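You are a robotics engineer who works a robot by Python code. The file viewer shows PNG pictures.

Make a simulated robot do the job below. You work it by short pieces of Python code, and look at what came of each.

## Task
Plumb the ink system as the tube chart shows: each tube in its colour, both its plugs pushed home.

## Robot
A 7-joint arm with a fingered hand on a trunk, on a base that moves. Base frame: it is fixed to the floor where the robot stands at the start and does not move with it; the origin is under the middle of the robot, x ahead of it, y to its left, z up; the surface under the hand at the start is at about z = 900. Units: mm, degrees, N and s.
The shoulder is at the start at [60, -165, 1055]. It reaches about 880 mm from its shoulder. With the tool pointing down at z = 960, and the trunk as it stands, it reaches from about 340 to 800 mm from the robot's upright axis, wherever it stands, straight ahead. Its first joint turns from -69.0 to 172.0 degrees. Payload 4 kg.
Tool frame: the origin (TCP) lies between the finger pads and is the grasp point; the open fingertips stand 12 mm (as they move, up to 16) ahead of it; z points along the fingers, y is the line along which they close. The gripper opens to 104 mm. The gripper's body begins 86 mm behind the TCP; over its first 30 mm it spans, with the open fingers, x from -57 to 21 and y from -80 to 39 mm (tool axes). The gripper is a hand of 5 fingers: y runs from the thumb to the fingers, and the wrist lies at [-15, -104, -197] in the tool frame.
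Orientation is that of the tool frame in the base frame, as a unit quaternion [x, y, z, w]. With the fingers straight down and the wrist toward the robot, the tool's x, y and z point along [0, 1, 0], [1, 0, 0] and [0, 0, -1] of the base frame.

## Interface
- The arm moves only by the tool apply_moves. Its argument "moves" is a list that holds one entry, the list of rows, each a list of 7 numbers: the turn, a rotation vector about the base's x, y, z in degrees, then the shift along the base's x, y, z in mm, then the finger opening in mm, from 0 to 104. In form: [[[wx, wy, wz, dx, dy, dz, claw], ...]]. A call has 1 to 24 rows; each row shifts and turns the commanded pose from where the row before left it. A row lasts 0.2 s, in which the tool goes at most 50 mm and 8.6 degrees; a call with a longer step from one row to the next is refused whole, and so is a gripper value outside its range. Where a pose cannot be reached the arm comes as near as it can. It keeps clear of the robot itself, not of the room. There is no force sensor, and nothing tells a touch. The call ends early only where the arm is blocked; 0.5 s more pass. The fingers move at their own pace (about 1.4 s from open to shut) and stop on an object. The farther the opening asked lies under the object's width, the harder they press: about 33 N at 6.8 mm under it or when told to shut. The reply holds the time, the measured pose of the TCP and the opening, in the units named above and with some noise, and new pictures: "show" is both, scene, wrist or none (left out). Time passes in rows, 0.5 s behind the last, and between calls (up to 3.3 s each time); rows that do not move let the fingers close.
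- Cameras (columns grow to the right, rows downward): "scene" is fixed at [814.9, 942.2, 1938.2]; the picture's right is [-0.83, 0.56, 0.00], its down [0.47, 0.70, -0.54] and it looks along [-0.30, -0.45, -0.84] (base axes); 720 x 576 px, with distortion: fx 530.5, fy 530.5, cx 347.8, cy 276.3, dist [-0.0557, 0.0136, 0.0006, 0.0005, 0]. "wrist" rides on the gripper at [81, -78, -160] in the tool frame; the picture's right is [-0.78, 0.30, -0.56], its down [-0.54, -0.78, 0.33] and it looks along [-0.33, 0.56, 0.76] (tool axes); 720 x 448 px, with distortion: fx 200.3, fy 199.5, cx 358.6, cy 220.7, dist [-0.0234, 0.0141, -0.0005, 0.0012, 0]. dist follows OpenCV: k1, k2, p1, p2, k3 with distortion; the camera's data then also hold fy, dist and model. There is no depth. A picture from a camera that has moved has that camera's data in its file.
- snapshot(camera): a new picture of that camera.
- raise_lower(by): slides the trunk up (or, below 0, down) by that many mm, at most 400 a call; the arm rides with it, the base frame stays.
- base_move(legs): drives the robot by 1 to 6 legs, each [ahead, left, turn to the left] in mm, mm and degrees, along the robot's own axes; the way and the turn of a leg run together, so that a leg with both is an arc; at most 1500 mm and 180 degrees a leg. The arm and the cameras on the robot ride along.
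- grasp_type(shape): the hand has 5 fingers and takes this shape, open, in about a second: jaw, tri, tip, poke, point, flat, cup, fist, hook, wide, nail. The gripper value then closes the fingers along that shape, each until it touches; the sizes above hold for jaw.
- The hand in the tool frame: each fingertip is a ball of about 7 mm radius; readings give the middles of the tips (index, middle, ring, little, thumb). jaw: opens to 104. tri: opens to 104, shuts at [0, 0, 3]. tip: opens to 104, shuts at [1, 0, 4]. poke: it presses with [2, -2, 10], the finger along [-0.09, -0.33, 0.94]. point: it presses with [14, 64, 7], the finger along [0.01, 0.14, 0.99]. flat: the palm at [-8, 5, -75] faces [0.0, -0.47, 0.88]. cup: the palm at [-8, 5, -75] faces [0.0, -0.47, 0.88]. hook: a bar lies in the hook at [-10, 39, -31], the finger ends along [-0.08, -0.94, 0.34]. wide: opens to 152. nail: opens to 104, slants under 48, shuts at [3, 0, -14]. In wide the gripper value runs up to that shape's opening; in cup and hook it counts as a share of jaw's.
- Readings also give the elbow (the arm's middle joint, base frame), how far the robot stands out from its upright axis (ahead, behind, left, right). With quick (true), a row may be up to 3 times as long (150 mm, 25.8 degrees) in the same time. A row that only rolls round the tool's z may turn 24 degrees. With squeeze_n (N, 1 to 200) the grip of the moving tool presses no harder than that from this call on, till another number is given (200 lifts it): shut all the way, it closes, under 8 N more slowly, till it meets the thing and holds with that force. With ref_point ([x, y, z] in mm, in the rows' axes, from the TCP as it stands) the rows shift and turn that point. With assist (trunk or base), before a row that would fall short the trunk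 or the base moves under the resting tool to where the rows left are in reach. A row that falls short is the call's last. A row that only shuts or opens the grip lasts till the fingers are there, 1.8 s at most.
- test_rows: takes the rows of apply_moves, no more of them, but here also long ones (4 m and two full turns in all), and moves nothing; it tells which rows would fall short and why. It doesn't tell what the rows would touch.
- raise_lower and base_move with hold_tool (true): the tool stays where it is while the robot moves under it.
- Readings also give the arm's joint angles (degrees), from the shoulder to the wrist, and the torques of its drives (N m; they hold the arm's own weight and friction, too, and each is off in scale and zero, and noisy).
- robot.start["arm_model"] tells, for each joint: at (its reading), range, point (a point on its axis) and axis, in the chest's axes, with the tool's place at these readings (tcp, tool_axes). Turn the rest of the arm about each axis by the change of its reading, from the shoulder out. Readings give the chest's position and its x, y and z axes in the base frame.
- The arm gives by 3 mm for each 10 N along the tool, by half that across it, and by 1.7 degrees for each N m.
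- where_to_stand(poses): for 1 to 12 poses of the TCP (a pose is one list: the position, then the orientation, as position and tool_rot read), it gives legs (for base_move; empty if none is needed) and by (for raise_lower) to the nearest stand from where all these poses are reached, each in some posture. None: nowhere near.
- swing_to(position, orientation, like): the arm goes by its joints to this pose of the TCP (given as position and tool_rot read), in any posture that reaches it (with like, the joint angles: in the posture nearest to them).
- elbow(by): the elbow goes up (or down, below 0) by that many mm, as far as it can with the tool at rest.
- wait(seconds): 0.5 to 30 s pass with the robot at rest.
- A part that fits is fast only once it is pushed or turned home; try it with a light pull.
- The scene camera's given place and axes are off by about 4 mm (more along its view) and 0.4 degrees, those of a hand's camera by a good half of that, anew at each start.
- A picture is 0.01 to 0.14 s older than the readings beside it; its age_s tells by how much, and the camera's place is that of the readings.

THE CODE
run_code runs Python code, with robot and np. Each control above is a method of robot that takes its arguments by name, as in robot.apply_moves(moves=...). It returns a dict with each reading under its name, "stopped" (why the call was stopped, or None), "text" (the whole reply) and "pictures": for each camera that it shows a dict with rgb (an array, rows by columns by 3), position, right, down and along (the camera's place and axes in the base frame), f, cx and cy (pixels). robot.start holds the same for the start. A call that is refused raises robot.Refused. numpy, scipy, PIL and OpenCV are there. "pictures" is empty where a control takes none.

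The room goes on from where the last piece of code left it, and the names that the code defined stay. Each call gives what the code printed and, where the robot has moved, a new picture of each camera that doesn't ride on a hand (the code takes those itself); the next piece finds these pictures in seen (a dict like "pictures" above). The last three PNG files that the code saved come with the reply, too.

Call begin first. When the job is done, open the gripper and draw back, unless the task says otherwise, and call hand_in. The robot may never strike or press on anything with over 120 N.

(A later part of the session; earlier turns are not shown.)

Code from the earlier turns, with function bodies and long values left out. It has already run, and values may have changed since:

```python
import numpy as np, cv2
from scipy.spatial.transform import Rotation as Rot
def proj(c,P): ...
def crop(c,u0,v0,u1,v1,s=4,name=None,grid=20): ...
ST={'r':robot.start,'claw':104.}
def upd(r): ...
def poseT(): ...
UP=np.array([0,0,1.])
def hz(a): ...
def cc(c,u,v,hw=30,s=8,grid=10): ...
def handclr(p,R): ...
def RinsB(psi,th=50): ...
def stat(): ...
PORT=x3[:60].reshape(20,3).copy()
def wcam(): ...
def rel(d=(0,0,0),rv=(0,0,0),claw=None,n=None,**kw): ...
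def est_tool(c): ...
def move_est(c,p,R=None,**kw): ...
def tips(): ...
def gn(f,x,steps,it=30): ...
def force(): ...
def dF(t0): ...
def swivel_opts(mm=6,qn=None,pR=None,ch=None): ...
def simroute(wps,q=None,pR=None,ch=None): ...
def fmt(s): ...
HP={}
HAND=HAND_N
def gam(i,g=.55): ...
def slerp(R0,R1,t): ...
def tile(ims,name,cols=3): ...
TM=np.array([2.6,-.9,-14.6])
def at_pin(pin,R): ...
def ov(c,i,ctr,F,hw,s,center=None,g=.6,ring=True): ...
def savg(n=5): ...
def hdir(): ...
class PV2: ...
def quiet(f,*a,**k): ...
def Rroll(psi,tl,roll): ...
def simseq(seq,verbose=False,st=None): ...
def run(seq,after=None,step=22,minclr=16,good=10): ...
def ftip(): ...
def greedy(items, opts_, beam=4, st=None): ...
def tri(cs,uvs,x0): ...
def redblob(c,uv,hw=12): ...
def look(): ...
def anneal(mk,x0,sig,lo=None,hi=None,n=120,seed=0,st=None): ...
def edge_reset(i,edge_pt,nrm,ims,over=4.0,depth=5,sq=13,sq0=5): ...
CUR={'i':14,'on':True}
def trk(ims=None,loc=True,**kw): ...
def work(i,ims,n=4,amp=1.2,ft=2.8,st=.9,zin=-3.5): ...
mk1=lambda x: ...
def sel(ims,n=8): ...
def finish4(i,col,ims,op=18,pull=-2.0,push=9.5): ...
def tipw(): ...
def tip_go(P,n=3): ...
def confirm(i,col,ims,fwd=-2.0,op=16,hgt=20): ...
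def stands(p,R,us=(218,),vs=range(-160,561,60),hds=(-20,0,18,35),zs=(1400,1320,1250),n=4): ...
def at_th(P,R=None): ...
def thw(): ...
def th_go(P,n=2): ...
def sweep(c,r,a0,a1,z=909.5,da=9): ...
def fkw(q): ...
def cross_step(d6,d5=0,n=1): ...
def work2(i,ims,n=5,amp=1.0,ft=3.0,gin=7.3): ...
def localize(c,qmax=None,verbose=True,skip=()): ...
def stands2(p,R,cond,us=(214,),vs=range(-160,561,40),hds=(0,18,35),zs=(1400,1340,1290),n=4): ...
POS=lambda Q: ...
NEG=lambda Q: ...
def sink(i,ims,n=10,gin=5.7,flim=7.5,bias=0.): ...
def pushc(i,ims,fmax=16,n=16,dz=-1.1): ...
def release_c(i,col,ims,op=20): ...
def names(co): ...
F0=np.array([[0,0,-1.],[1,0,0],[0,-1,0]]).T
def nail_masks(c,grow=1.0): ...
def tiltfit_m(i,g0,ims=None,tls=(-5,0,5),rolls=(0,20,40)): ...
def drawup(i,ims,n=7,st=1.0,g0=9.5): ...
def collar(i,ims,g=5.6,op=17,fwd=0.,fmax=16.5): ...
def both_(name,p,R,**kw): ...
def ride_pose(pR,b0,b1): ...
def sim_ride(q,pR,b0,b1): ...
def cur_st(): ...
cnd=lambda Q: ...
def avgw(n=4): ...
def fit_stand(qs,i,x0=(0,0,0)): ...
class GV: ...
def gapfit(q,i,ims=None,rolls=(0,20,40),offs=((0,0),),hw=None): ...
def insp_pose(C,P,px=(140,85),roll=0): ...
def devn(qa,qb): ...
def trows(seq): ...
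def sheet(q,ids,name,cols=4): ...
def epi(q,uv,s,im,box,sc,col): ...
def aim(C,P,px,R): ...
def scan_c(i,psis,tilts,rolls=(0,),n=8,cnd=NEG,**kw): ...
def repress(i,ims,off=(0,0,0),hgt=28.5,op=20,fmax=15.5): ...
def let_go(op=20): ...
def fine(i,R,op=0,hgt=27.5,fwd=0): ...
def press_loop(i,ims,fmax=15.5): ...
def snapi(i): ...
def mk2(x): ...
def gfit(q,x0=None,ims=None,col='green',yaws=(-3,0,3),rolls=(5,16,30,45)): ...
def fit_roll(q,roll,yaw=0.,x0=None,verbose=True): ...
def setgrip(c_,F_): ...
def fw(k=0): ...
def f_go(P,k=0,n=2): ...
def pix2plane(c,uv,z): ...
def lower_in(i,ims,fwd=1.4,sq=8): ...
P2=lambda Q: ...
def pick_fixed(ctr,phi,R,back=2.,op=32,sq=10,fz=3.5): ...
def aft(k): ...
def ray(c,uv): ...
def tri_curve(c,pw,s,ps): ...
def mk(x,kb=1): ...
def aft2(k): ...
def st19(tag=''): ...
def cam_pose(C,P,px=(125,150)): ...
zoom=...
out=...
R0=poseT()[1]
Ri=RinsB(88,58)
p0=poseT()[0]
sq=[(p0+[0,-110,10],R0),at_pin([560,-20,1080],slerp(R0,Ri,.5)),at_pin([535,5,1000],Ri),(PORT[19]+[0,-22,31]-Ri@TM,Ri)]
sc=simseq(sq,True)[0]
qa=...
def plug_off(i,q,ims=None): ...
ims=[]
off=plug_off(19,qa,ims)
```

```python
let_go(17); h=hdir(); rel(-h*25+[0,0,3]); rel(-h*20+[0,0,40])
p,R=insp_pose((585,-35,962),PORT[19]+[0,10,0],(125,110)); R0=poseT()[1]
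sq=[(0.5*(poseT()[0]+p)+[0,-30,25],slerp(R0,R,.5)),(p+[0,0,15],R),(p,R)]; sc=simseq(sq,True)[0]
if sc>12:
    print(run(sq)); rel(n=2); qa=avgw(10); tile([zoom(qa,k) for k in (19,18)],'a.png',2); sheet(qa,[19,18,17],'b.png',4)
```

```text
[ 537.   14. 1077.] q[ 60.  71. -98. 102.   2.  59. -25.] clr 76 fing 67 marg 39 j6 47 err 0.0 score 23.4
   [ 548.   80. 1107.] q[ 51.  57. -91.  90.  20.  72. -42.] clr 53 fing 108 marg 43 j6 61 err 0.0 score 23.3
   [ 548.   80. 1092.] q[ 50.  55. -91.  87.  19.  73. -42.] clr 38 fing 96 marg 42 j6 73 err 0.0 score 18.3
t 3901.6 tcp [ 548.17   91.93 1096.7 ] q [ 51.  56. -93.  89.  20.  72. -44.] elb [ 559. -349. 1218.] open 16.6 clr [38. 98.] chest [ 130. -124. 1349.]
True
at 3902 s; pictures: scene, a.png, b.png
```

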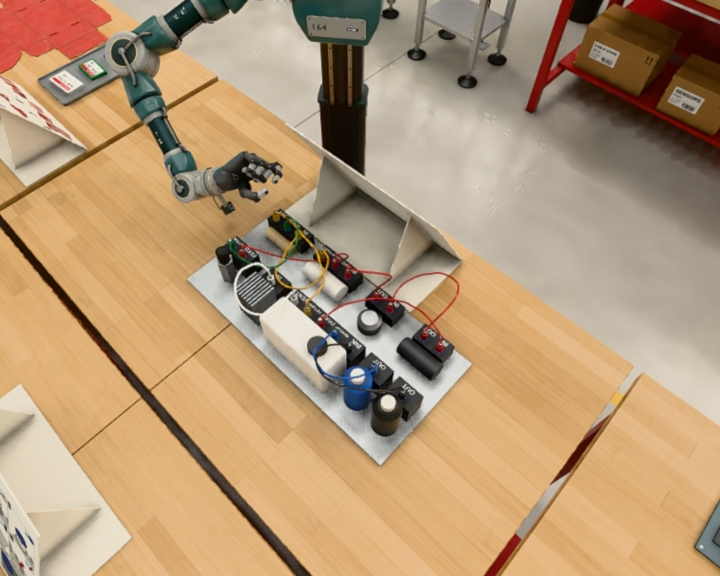

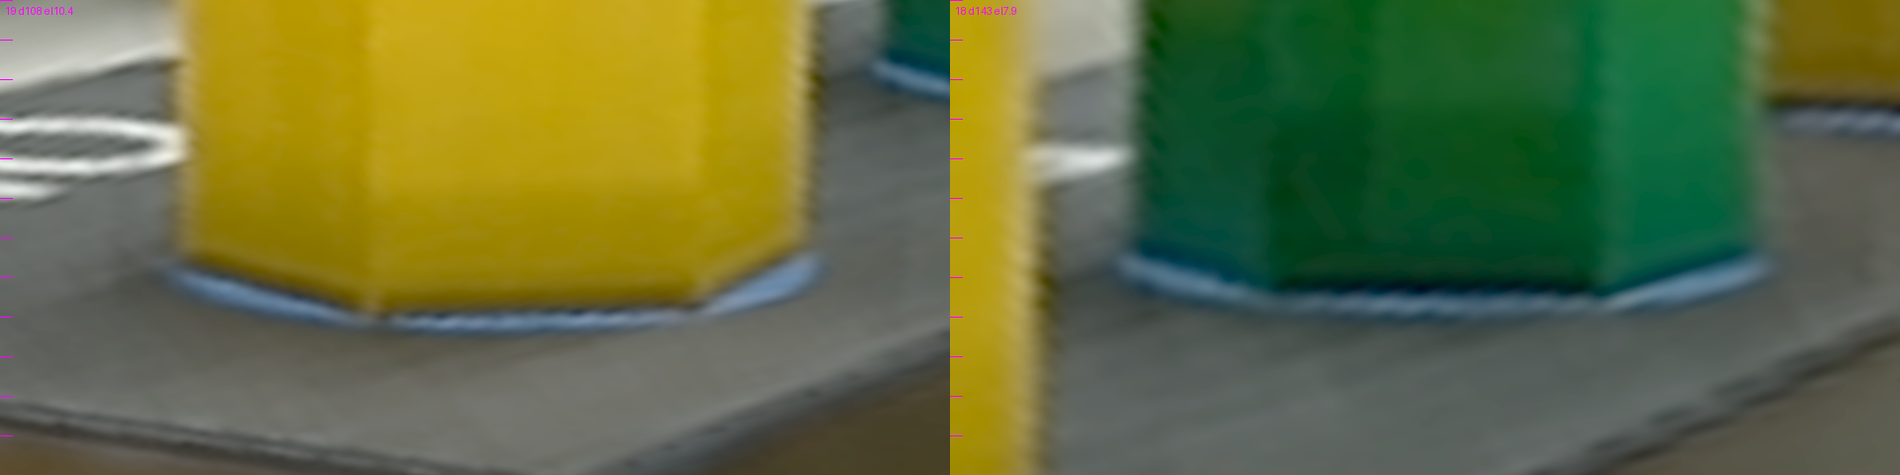

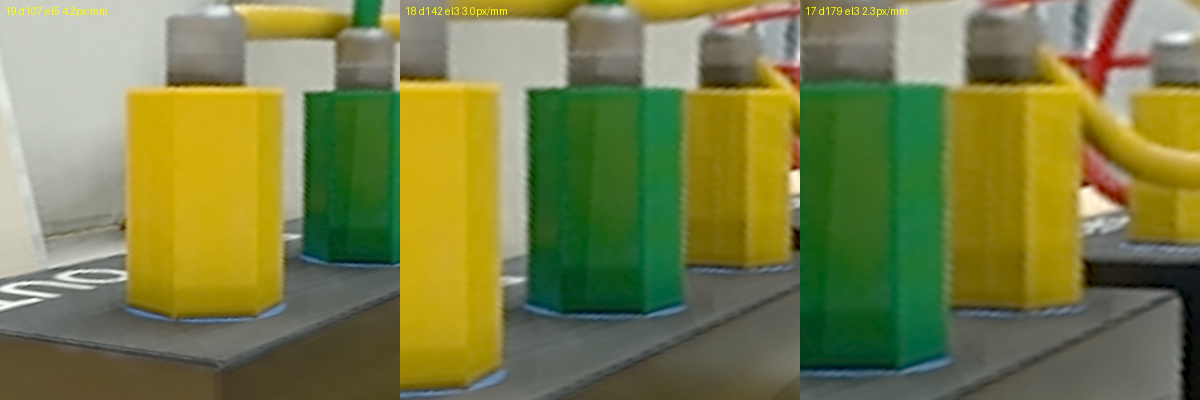

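```python
WH=np.array([(665,270,993),(667,268,1020),(720,262,1030),(765,230,1050),(750,170,1075),(690,165,1060),(666,190,1020),(664,197,993)],float)
Y2=np.array([(665,310,993),(660,308,1020),(610,300,1010),(565,240,995),(535,140,985),(528,56,970)],float)
GR=np.array([(528,96,970),(535,110,1010),(570,150,1025),(620,170,1005),(670,130,985),(664,60,990)],float)
def dens(P,n=12): return np.vstack([np.linspace(a,b,n) for a,b in zip(P[:-1],P[1:])])
def tubeclr(p,R):
    H=HAND[:,:3]@R.T+p; o=[]
    for Tt in (dens(WH[3:]),dens(Y2),dens(GR)):
        D=np.linalg.norm(H[:,None]-Tt[None],axis=2).min(1)-HAND[:,3]-2; o.append((int(D.argmin()),round(D.min())))
    return o
for ps,tl,ro in ((35,35,-12),(30,35,-12),(30,25,-12),(40,30,-6),(45,35,0),(35,45,-12),(40,25,0)):
    R=Rroll(ps,tl,ro); p=PORT[6]+27*UP-R@TM; a,b_=handclr(p,R); print(ps,tl,ro,a[[2,12,13]].round(),b_.min().round(),tubeclr(p,R),'y',R[:,1].round(2))
    stands2(p,R,POS,us=(60,130,200),vs=range(-120,400,80),hds=(18,35),zs=(1400,),n=3)
```

```text
35 35 -12 [10.  6. 23.] 128.0 [(14, 33), (7, -4), (21, 46)] y [-0.56  0.8  -0.21]
   s 53 (130, 120, 18, 1400) [  65.   38.  -95.   91. -106.   31.  112.] clr 111
   s 53 (60, 40, 35, 1400) [ 64.  45. -90.  79. -95.  29. 105.] clr 104
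   s 53 (60, 120, 35, 1400) [ 66.  56. -95.  87. -87.  25.  97.] clr 106
30 35 -12 [ 7.  7. 24.] 118.0 [(14, 34), (7, -5), (21, 44)] y [-0.49  0.85 -0.21]
   s 52 (60, 40, 35, 1400) [  65.   45.  -92.   81. -104.   28.  118.] clr 102
   s 51 (60, -40, 35, 1400) [  67.   32.  -92.   69. -103.   30.  119.] clr 99
   s 50 (60, 120, 35, 1400) [ 67.  56. -98.  89. -98.  23. 112.] clr 105
30 25 -12 [ 6.  7. 23.] 121.0 [(12, 35), (7, -8), (21, 68)] y [-0.49  0.85 -0.21]
   s 55 (60, 120, 35, 1400) [ 67.  53. -94.  83. -88.  35. 108.] clr 110
   s 54 (60, 360, 35, 1400) [ 59.  82. -94.  89. -56.  34.  64.] clr 105
   s 54 (130, 120, 18, 1400) [  66.   35.  -93.   88. -103.   40.  119.] clr 115
40 30 -6 [13.  5. 20.] 152.0 [(15, 30), (3, -6), (21, 60)] y [-0.64  0.76 -0.1 ]
   s 60 (130, -40, 35, 1400) [ 60.  35. -83.  77. -95.  36. 107.] clr 123
   s 59 (130, 120, 18, 1400) [ 62.  37. -89.  85. -84.  37.  91.] clr 114
   s 58 (130, 40, 35, 1400) [ 62.  48. -90.  88. -90.  30. 104.] clr 123
45 35 0 [17.  4. 18.] 162.0 [(18, 18), (3, -3), (15, 59)] y [-0.71  0.71  0.  ]
   s 50 (60, 40, 35, 1400) [ 58.  44. -80.  69. -59.  38.  63.] clr 97
   s 50 (60, 120, 35, 1400) [ 56.  55. -82.  76. -51.  38.  55.] clr 97
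   s 50 (130, 120, 18, 1400) [ 59.  38. -86.  82. -68.  37.  69.] clr 97
35 45 -12 [11.  7. 24.] 114.0 [(14, 28), (5, -2), (21, 25)] y [-0.56  0.8  -0.21]
   s 49 (60, -40, 35, 1400) [  66.   35.  -94.   72. -107.   20.  113.] clr 95
   s 49 (60, 40, 35, 1400) [  64.   47.  -94.   83. -106.   18.  110.] clr 95
   s 49 (60, 120, 35, 1400) [ 65.  59. -99.  90. -94.  13.  98.] clr 95
40 25 0 [14.  5. 18.] 162.0 [(15, 27), (3, -8), (15, 68)] y [-0.64  0.77  0.  ]
   s 59 (130, 40, 35, 1400) [ 59.  47. -84.  83. -76.  35.  94.] clr 115
   s 59 (130, -40, 35, 1400) [ 63.  34. -86.  72. -77.  36.  97.] clr 115
   s 59 (200, -40, 35, 1400) [  49.   35.  -69.   87. -104.   42.  115.] clr 115
at 3902 s; pictures: none, as the robot has not moved
```

```python
R6=Rroll(40,32,-8); R0=poseT()[1]; p0=poseT()[0]
tg=PORT[6]+28*UP
sq=[(p0+[10,-40,50],R0),at_pin([590,40,1150],RinsB(80,60)),('b',120,0,35,1400),at_pin([620,150,1150],RinsB(62,38)),at_pin([640,250,1110],R6),(tg+[-16,-13,55]-R6@TM,R6)]
fin=[(tg+[-12,-10,18]-R6@TM,R6),(tg-R6@TM,R6)]
print(simseq(sq+fin,True)[0])
for it in sq+fin:
    if not isinstance(it[0],str): print(tubeclr(*it),handclr(*it)[0].min().round())
```

```text
[ 557.   38. 1142.] q[ 54.  65. -92.  96.  20.  74. -39.] clr 61 fing 122 marg 41 j6 73 err 0.0 score 23.3
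   [ 590.   40. 1150.] q[  87.   73. -103.  108.  -24.   47.   21.] clr 64 fing 146 marg 36 j6 47 err 0.0 score 23.3
   ('b', 120, 0, 35, 1400) q[  81.   86. -106.  106.  -22.   59.    4.] clr 88 fing 0 marg 36 j6 47 err 0.0 score 23.4
   [ 620.  150. 1150.] q[  92.   68. -109.  106.  -45.   41.   59.] clr 94 fing 140 marg 36 j6 41 err 0.0 score 23.4
   [ 640.  250. 1110.] q[ 107.   41. -135.  101.  -74.   15.  118.] clr 115 fing 107 marg 12 j6 15 err 0.1 score 15.6
   [ 649.  258. 1048.] q[  97.   38. -133.   94.  -74.   11.  113.] clr 113 fing 46 marg 13 j6 11 err 0.0 score 16.3
   [ 653.  261. 1011.] q[  90.   37. -129.   89.  -73.   10.  108.] clr 88 fing 15 marg 18 j6 10 err 0.1 score 20.4
   [665. 271. 993.] q[  84.   37. -123.   83.  -70.   14.  101.] clr 65 fing -1 marg 24 j6 14 err 0.0 score 23.0
16.003223142387792
[(12, 169), (21, 147), (1, 140)] 80.0
[(12, 168), (2, 174), (2, 150)] 151.0
[(12, 99), (2, 161), (0, 121)] 144.0
[(12, 77), (2, 91), (1, 121)] 107.0
[(12, 42), (2, 31), (12, 81)] 46.0
[(12, 30), (3, 6), (14, 64)] 15.0
[(14, 31), (3, -6), (21, 57)] -1.0
at 3902 s; pictures: none, as the robot has not moved
```

```python
print(run(sq[:4]))
best=None
for dz,q_ in swivel_opts():
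    if dz>0: continue
    s_=simroute(sq[4:]+fin,q=q_)
    if best is None or s_['score']+.05*s_['s6']>best[0]: best=(s_['score']+.05*s_['s6'],dz,s_)
print(round(best[1]),fmt(best[2])); upd(robot.elbow(by=float(best[1]))); print(simseq(sq[4:]+fin,True)[0])
print(run(sq[4:])); CUR.update(i=6,col='white',tube=False); qa=avgw(4); ims=[ov(qa,6,PORT[6]+11*UP,F0,60,6,g=.7),crop(savg(3),250,240,350,340,7)]; tile(ims,'a.png')
```

```text
t 3913.8 tcp [ 625.39  158.82 1138.6 ] q [  88.   69. -105.  107.  -48.   41.   62.] elb [ 558. -279. 1389.] open 16.6 clr [118. 142.] chest [ 126.   -4. 1400.]
True
-250 q[  27.   20.  -24.   84. -128.   68.   90.] clr 49 fing -1 marg 27 j6 68 err 0.0 score 23.0
   [ 640.  250. 1110.] q[  31.   25.  -20.  101. -126.   83.  103.] clr 58 fing 107 marg 27 j6 83 err 0.0 score 23.1
   [ 649.  258. 1048.] q[  27.   23.  -22.   94. -127.   75.   96.] clr 49 fing 46 marg 36 j6 75 err 0.0 score 23.1
   [ 653.  261. 1011.] q[  26.   22.  -22.   89. -128.   70.   92.] clr 46 fing 15 marg 36 j6 70 err 0.0 score 22.0
   [665. 271. 993.] q[  27.   20.  -23.   83. -127.   68.   89.] clr 44 fing -1 marg 37 j6 68 err 0.0 score 21.1
21.58446728139953
t 3920.3 tcp [ 656.67  264.28 1037.1 ] q [  27.   23.  -22.   95. -128.   76.   97.] elb [ 467. -109. 1126.] open 16.6 clr [50. 49.] chest [ 125.   -3. 1401.]
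True
at 3920 s; pictures: scene, a.png
```

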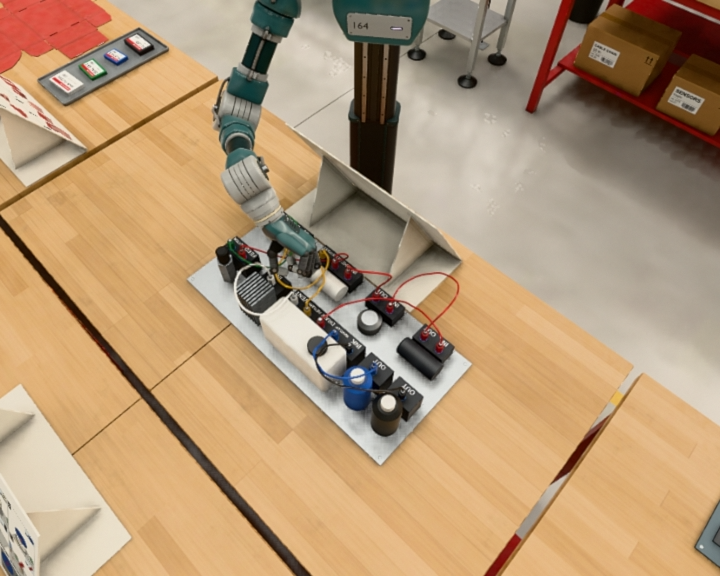

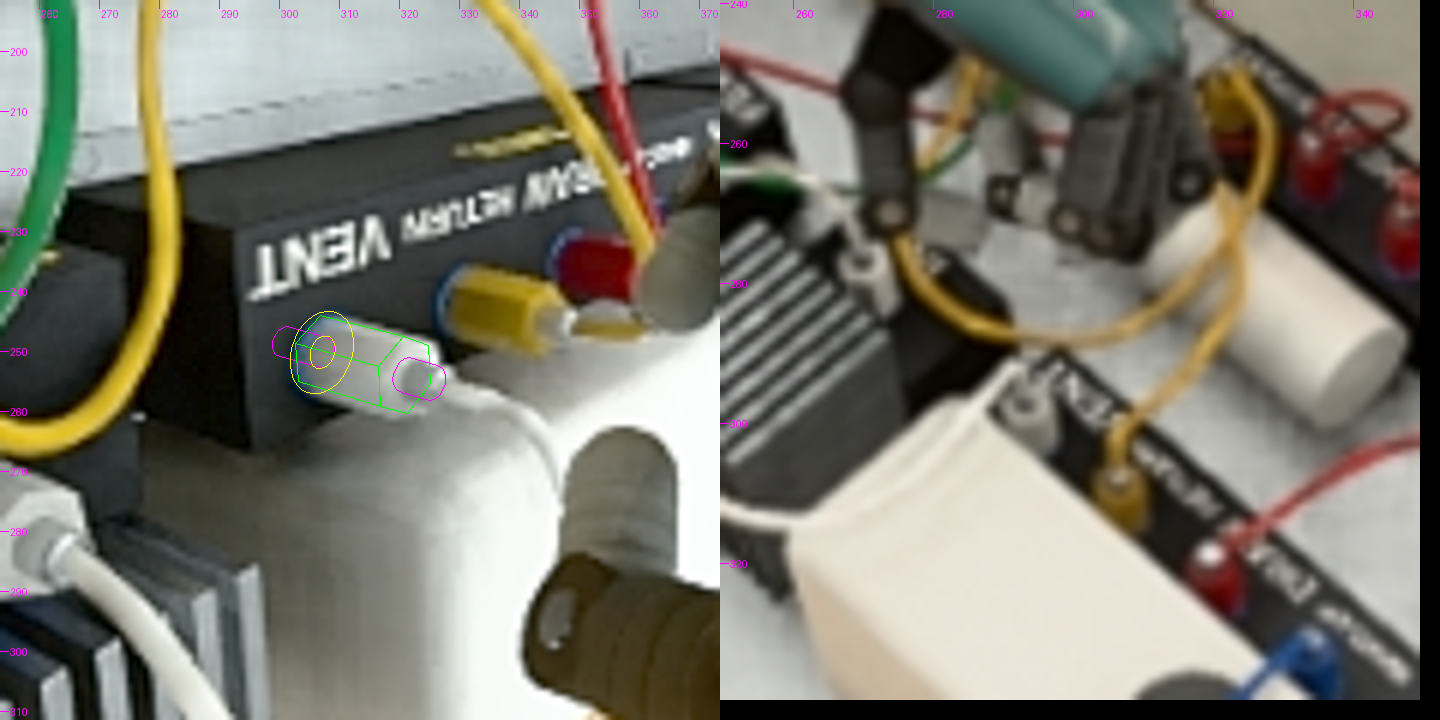

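```python
upd(robot.elbow(by=120.)); stat(); print(simseq(fin,True)[0]); ims=[]
t0=force()[0]; move_est(wcam(),tg+[-13,-11,16]-R6@TM,R6); print(dF(t0).round(1)); qa=avgw(3); off=plug_off(6,qa,ims); ims.append(gam(cc(qa,350,255,45,5),.7))
t0=force()[0]; move_est(qa,tg+off+[-8,-7,4]-R6@TM,R6); print(dF(t0).round(1)); qa=avgw(3); off=plug_off(6,qa,ims); ims.append(gam(cc(qa,350,255,45,5),.7)); p,R=est_tool(qa); print((p+R@TM-PORT[6]).round(1))
ims.append(crop(savg(3),265,260,335,330,6)); tile(ims,'a.png',3)
```

```text
t 3921.9 tcp [ 658.25  263.52 1038.4 ] q [  51.   44.  -65.   95. -109.   48.  114.] elb [ 563. -168. 1250.] open 16.6 clr [116.  49.] chest [ 126.   -3. 1401.]
   [ 653.  261. 1011.] q[  48.   42.  -66.   89. -107.   44.  108.] clr 88 fing 15 marg 55 j6 44 err 0.0 score 23.6
   [665. 271. 993.] q[  48.   39.  -66.   83. -105.   43.  104.] clr 65 fing -1 marg 59 j6 43 err 0.0 score 23.5
24.007735922559807
[ 0.9 -0.4 -0.3]
off [-0.9  0.9  0.5] roll 15 err 64
[0.9 0.7 0.2]
off [-0.4 -0.8 -1.4] roll 17 err 59
[-8.5 -6.7 33.1]
at 3924 s; pictures: scene, a.png
```

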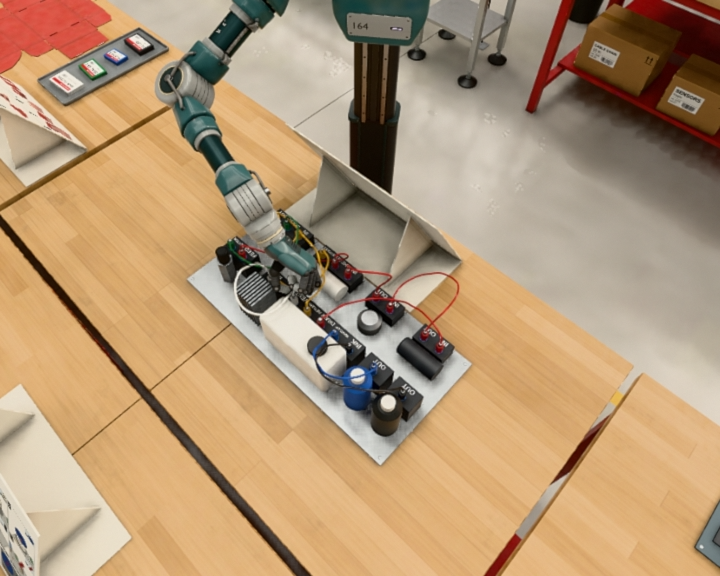

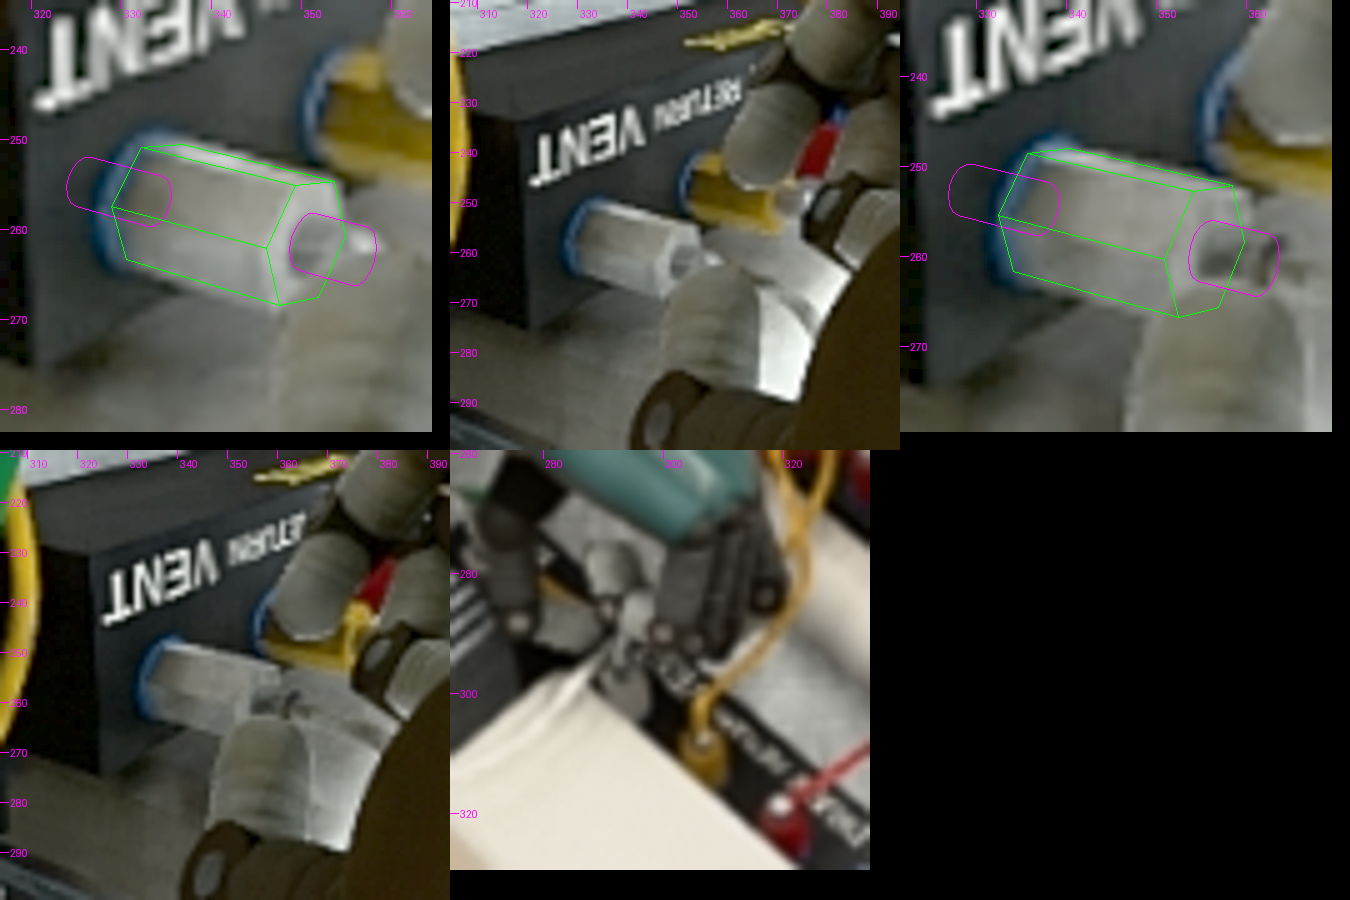

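```python
off=np.array([-.6,0,-.4]); ims=[]; h=hz(40); t0=force()[0]; rel(claw=13,n=2)
for d_ in (-5*h+[0,0,1.5],-.5*h+[0,0,.3]):
    p,R=np.mean([(lambda pr:pr[0]+pr[1]@TM)(est_tool(wcam())) for k in range(3)],0),None; rel(tg+off+d_-p); qa=avgw(3); p,R=est_tool(qa); print((p+R@TM-PORT[6]).round(1),dF(t0).round(1),tips()); ims.append(gam(cc(qa,352,255,28,8),.7))
    if np.linalg.norm(dF(t0))>3.5: break
o2=plug_off(6,qa,ims); ims.append(crop(savg(4),275,275,315,315,11)); tile(ims,'a.png',4)
```

```text
[-4.2 -3.5 29.1] [-0.1  1.6 -1.4] (13.9, [2.6, 14.8, -13.8], [3.3, -14.8, -16.0])
[-1.6 -0.5 27.5] [-1.7 -2.3  0.6] (13.9, [2.6, 14.8, -13.8], [3.3, -14.8, -16.0])
off [0.9 0.1 0.7] roll 18 err 68
at 3927 s; pictures: scene, a.png
```

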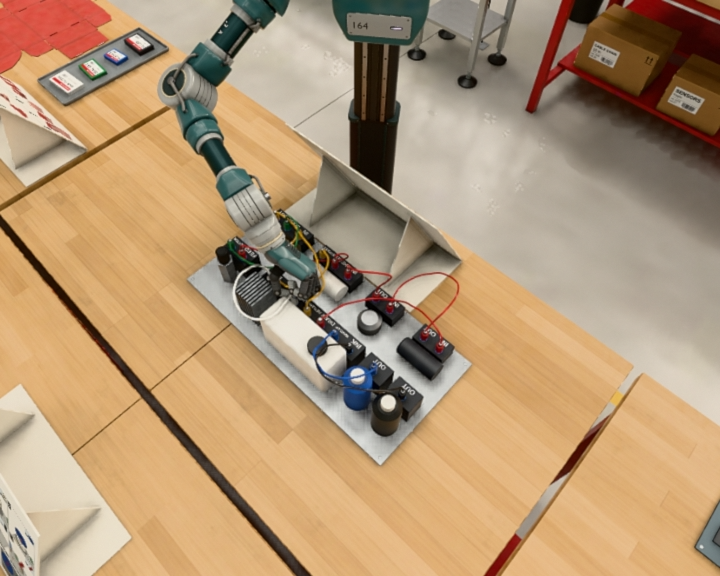

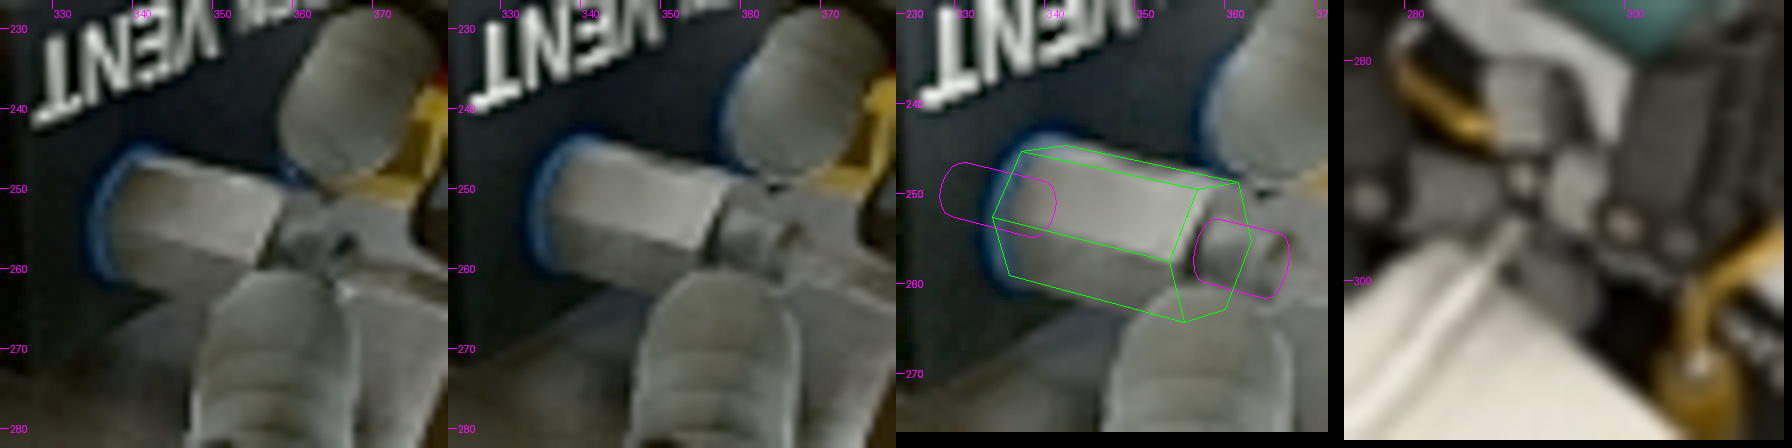

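```python
ims=[]; rel(1.0*h+[0,0,.8]); HP['t0']=t0; rel(claw=0,squeeze_n=10); rel(n=2); snapi(6)
if 3.5<ST['r']['opening']<8.5:
    for k in range(11):
        rel([0,0,-1.1]); snapi(6)
        if dF(t0)[2]>16.5 or ST['r']['fingertips'][0][0]>7.5 or ST['r']['opening']<3 or ST['r']['opening']>9: break
tile(ims,'a.png',4)
```

```text
-2.0 [-3.1 -2.7  0.3] [-1.1  0.  27.8] (10.2, [3.7, 11.9, -12.6], [4.4, -14.2, -15.1])
at 3929 s; pictures: scene, a.png
```

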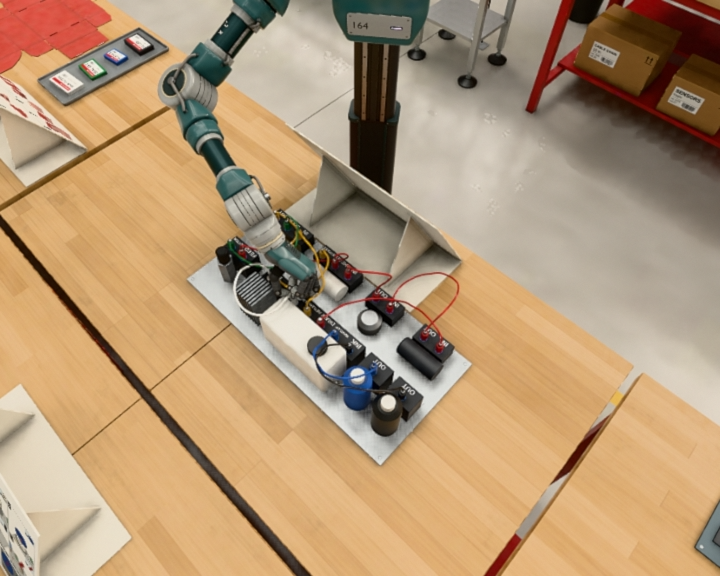

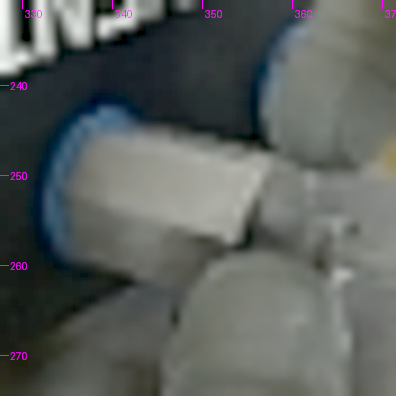

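```python
ims=[]; rel(claw=13,n=2); snapi(6); rel(-1.0*h+[0,0,2.2]); rel(); snapi(6); rel(claw=0,squeeze_n=10); rel(n=2); snapi(6); tile(ims,'a.png',4)
```

```text
-2.8 [-3.6 -2.9 -0.4] [-1.7 -0.2 27. ] (13.2, [2.5, 14.2, -13.1], [4.1, -14.2, -15.6])
-5.4 [-4.4 -3.4 -2.6] [-2.5 -0.8 28.6] (13.4, [2.5, 14.2, -13.1], [3.8, -14.2, -14.7])
-1.3 [-3.9 -1.5  0.4] [-2.2 -0.1 30.6] (7.0, [3.5, 11.6, -12.7], [4.4, -12.2, -15.9])
at 3934 s; pictures: scene, a.png
```

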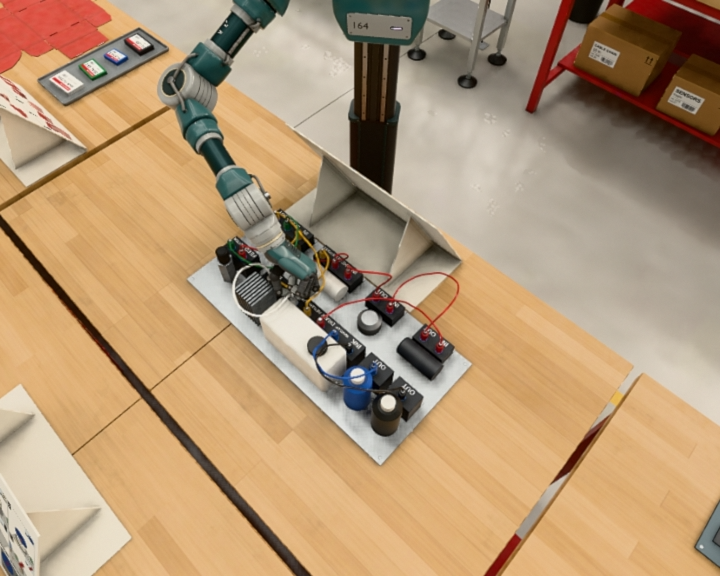

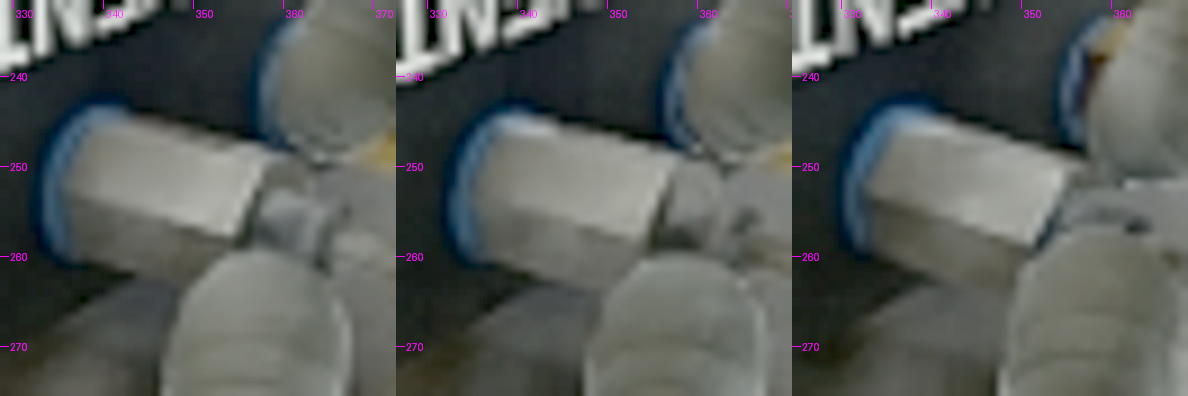

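```python
ims=[]; yv=R6[:,1]*[1,1,0]
for k in range(2): rel(1.0*yv-0.3*h); snapi(6)
tile(ims,'a.png',4)
```

```text
-1.8 [-1.5 -1.8 -0.5] [-2.4  0.  30.6] (7.6, [3.5, 11.6, -12.7], [4.4, -12.2, -15.9])
-0.9 [-0.6 -1.1 -0.1] [-2.2  1.  30.4] (6.9, [2.6, 10.7, -13.0], [4.4, -12.2, -15.9])
at 3935 s; pictures: scene, a.png
```

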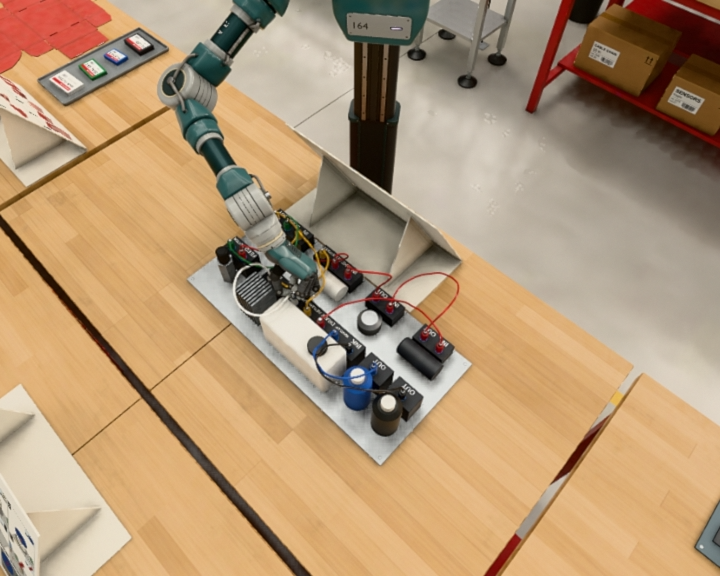

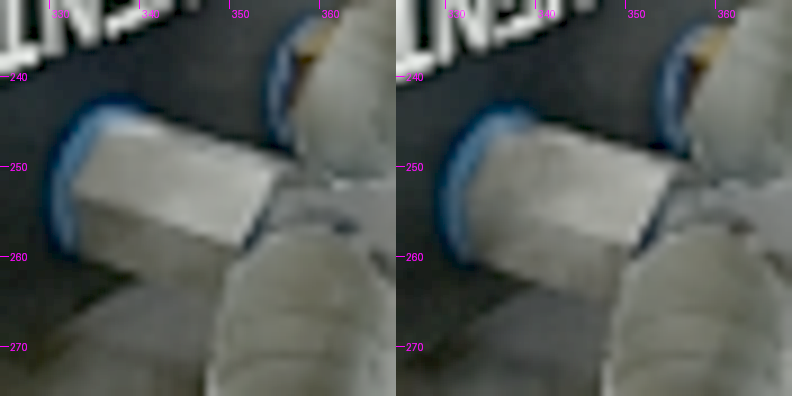

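```python
ims=[]
for k in range(12):
    F=dF(t0); rel((0.5*yv if k<3 else np.clip(F*.12,-.4,.4)*[1,1,0])+[0,0,-1.1]); snapi(6)
    if dF(t0)[2]>16.5 or ST['r']['fingertips'][0][0]>7.5 or ST['r']['opening']<3 or ST['r']['opening']>9.5: break
tile(ims,'a.png',4)
```

```text
2.0 [-0.8 -1.8  3.1] [-2.9  0.7 31.2] (6.3, [2.6, 10.7, -13.0], [2.6, -12.1, -14.9])
3.1 [-2.7 -3.2  5.5] [-2.9  1.2 31.3] (6.3, [3.0, 9.5, -12.5], [2.6, -12.1, -14.9])
4.0 [-1.4 -2.   5.5] [-3.5  1.4 31. ] (6.4, [3.0, 9.5, -12.5], [3.4, -11.6, -15.7])
6.4 [-1.7 -4.1  9.1] [-3.6  1.8 30.2] (6.4, [3.0, 9.5, -12.5], [3.4, -11.6, -15.7])
6.7 [-2.2 -4.2  9.5] [-3.7  1.9 29.9] (6.4, [3.0, 9.5, -12.5], [3.4, -11.6, -15.7])
8.6 [-1.  -3.8 10.9] [-5.2  2.1 29.8] (6.8, [3.0, 9.5, -12.5], [3.4, -11.6, -15.7])
7.7 [-1.5 -4.6 10.6] [-5.6  1.4 29.5] (7.5, [2.7, 9.9, -12.8], [1.5, -12.0, -15.3])
8.8 [-2.8 -3.3 11.3] [-4.1  0.9 27.9] (7.9, [2.8, 11.7, -13.0], [1.9, -11.4, -17.2])
10.0 [-1.4 -2.8 11.9] [-4.1  0.7 27.9] (8.0, [2.8, 11.7, -13.0], [1.9, -11.4, -17.2])
12.0 [-1.9 -3.1 14.1] [-5.2  1.  27.5] (7.8, [2.8, 11.7, -13.0], [1.9, -11.4, -17.2])
13.3 [-1.8 -3.5 15.7] [-5.   0.7 27.2] (8.5, [2.8, 11.7, -13.0], [0.9, -12.2, -16.5])
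14.0 [-0.4 -2.4 15.4] [-5.1 -0.9 27.4] (8.5, [2.8, 11.7, -13.0], [0.9, -12.2, -16.5])
at 3940 s; pictures: scene, a.png
```

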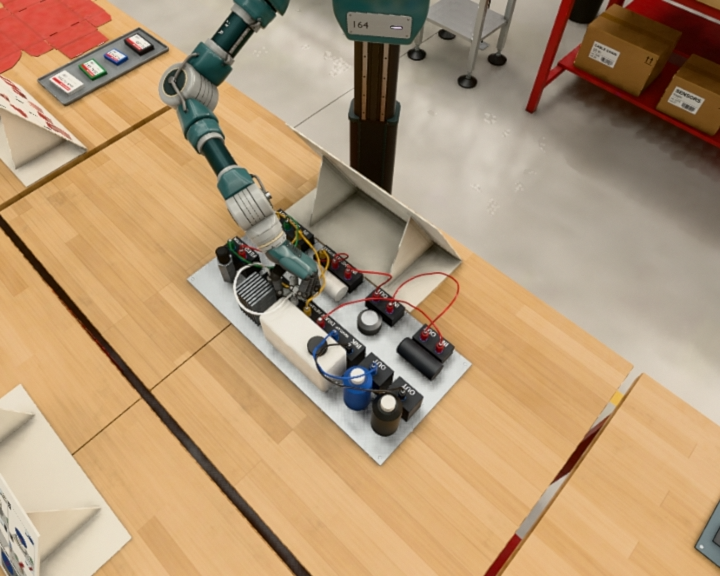

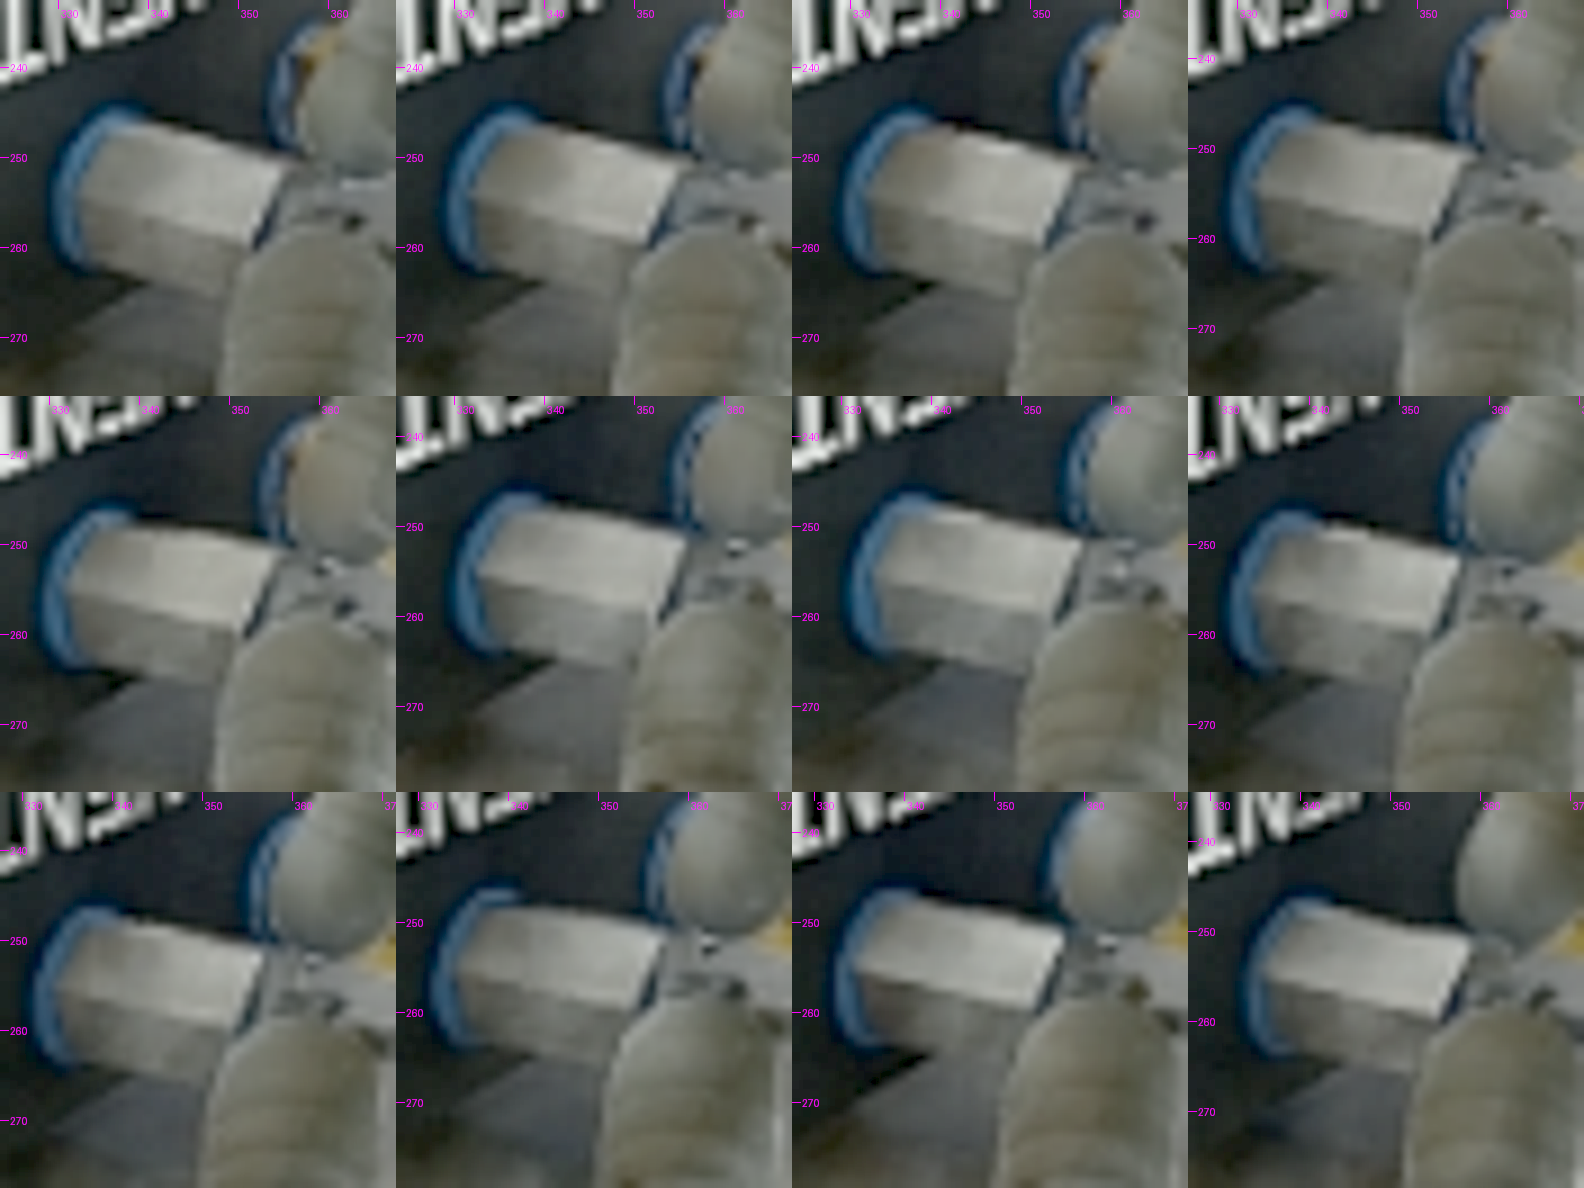

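```python
ims=[]
for k in range(5):
    rel(-0.8*yv+.35*h+[0,0,-.6 if dF(t0)[2]<17 else 0]); snapi(6)
    if dF(t0)[2]>21 or ST['r']['fingertips'][0][0]>7.5 or ST['r']['opening']<3 or ST['r']['opening']>10: break
tile(ims,'a.png',5)
```

```text
15.4 [-1.8 -3.4 17.7] [-5.2 -1.  27.4] (8.3, [2.8, 11.7, -13.0], [0.9, -12.2, -16.5])
15.2 [-2.8 -5.  18.6] [-4.8 -0.8 27.4] (8.5, [2.8, 11.7, -13.0], [0.9, -12.2, -16.5])
15.9 [-3.8 -4.2 19.1] [-4.5 -0.3 26.8] (8.4, [3.8, 11.1, -12.8], [0.9, -12.2, -16.5])
14.2 [-3.  -0.3 15. ] [-4.5 -0.5 26.9] (8.4, [3.8, 11.1, -12.8], [0.9, -12.2, -16.5])
16.5 [-5.2 -2.9 19.3] [-4.4 -0.6 26.8] (8.4, [3.8, 11.1, -12.8], [0.9, -12.2, -16.5])
at 3942 s; pictures: scene, a.png
```

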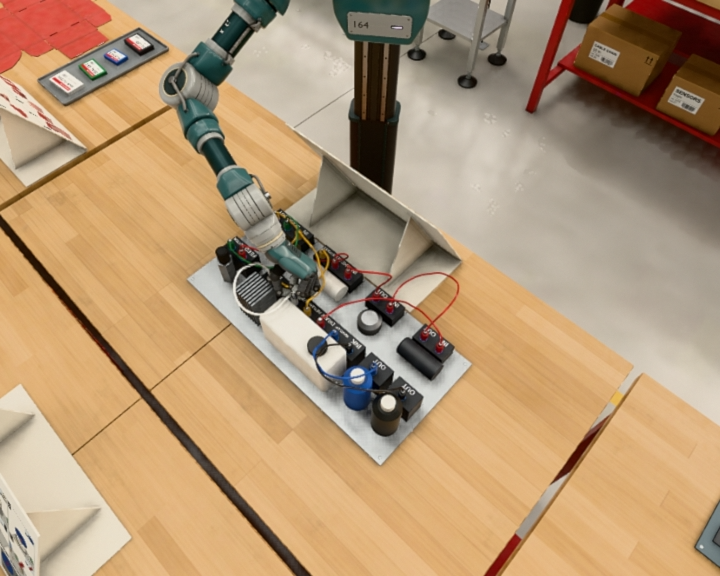

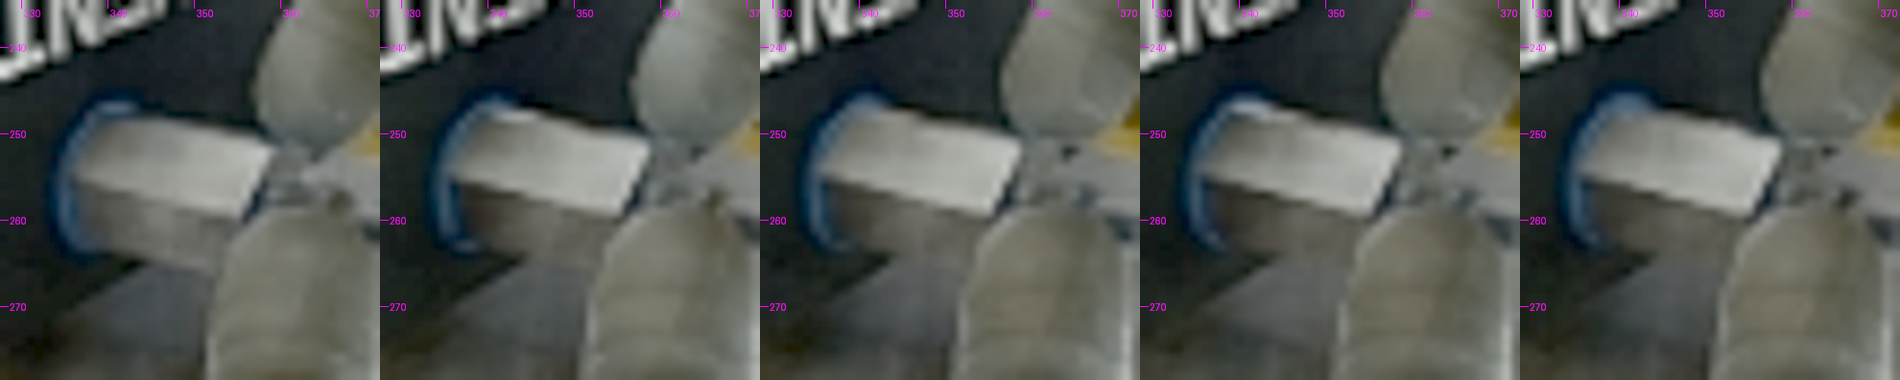

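```python
ims=[]
for k in range(8):
    F=dF(t0)
    if F[2]<4: break
    rel(np.clip(F*.1,-.4,.4)*[1,1,0]+[0,0,2.]); snapi(6)
rel(claw=14,n=2); snapi(6); rel(-6*h+[0,0,2]); snapi(6); rel(-9*h+[0,0,10]); qa=avgw(6); ims=ims[-3:]+[gam(cc(qa,*proj(qa,PORT[6]+14*UP),22,9),.55)]; rel(-8*h+[0,0,40]); rel(-10*h+[0,0,50]); tile(ims,'a.png',4); stat()
```

```text
13.2 [-3.1 -1.8 14.9] [-4.4 -0.8 26.8] (8.4, [3.8, 11.1, -12.8], [0.9, -12.2, -16.5])
11.3 [-3.3  0.7 11.6] [-4.3 -1.4 26.8] (8.1, [3.9, 11.3, -11.5], [0.9, -12.2, -16.5])
8.3 [-3.3  0.2  8.9] [-4.3 -1.5 27.9] (7.6, [4.2, 12.4, -12.9], [0.9, -12.2, -16.5])
6.1 [-3.2  0.8  6.4] [-4.3 -1.6 28.1] (7.4, [4.2, 12.4, -12.9], [1.7, -11.1, -17.2])
3.4 [-2.5 -0.2  4. ] [-4.4 -2.3 28.6] (6.7, [4.2, 12.4, -12.9], [1.3, -10.9, -15.7])
0.9 [-2.2  0.9  0.9] [-4.2 -1.9 28. ] (6.5, [4.2, 12.4, -12.9], [1.3, -10.9, -15.7])
0.3 [-0.4 -0.6  0.7] [-3.3 -3.7 26.7] (14.8, [2.6, 14.0, -13.7], [2.4, -15.5, -14.6])
0.1 [-1.  -0.6  0.7] [-8.  -6.5 29.5] (14.8, [2.6, 14.0, -13.7], [2.4, -15.5, -14.6])
t 3949.7 tcp [ 644.77  249.57 1084.4 ] q [  53.   48.  -63.  103. -108.   52.  119.] elb [ 567. -185. 1265.] open 14.8 clr [107.  96.] chest [ 127.   -3. 1400.]
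at 3950 s; pictures: scene, a.png
```

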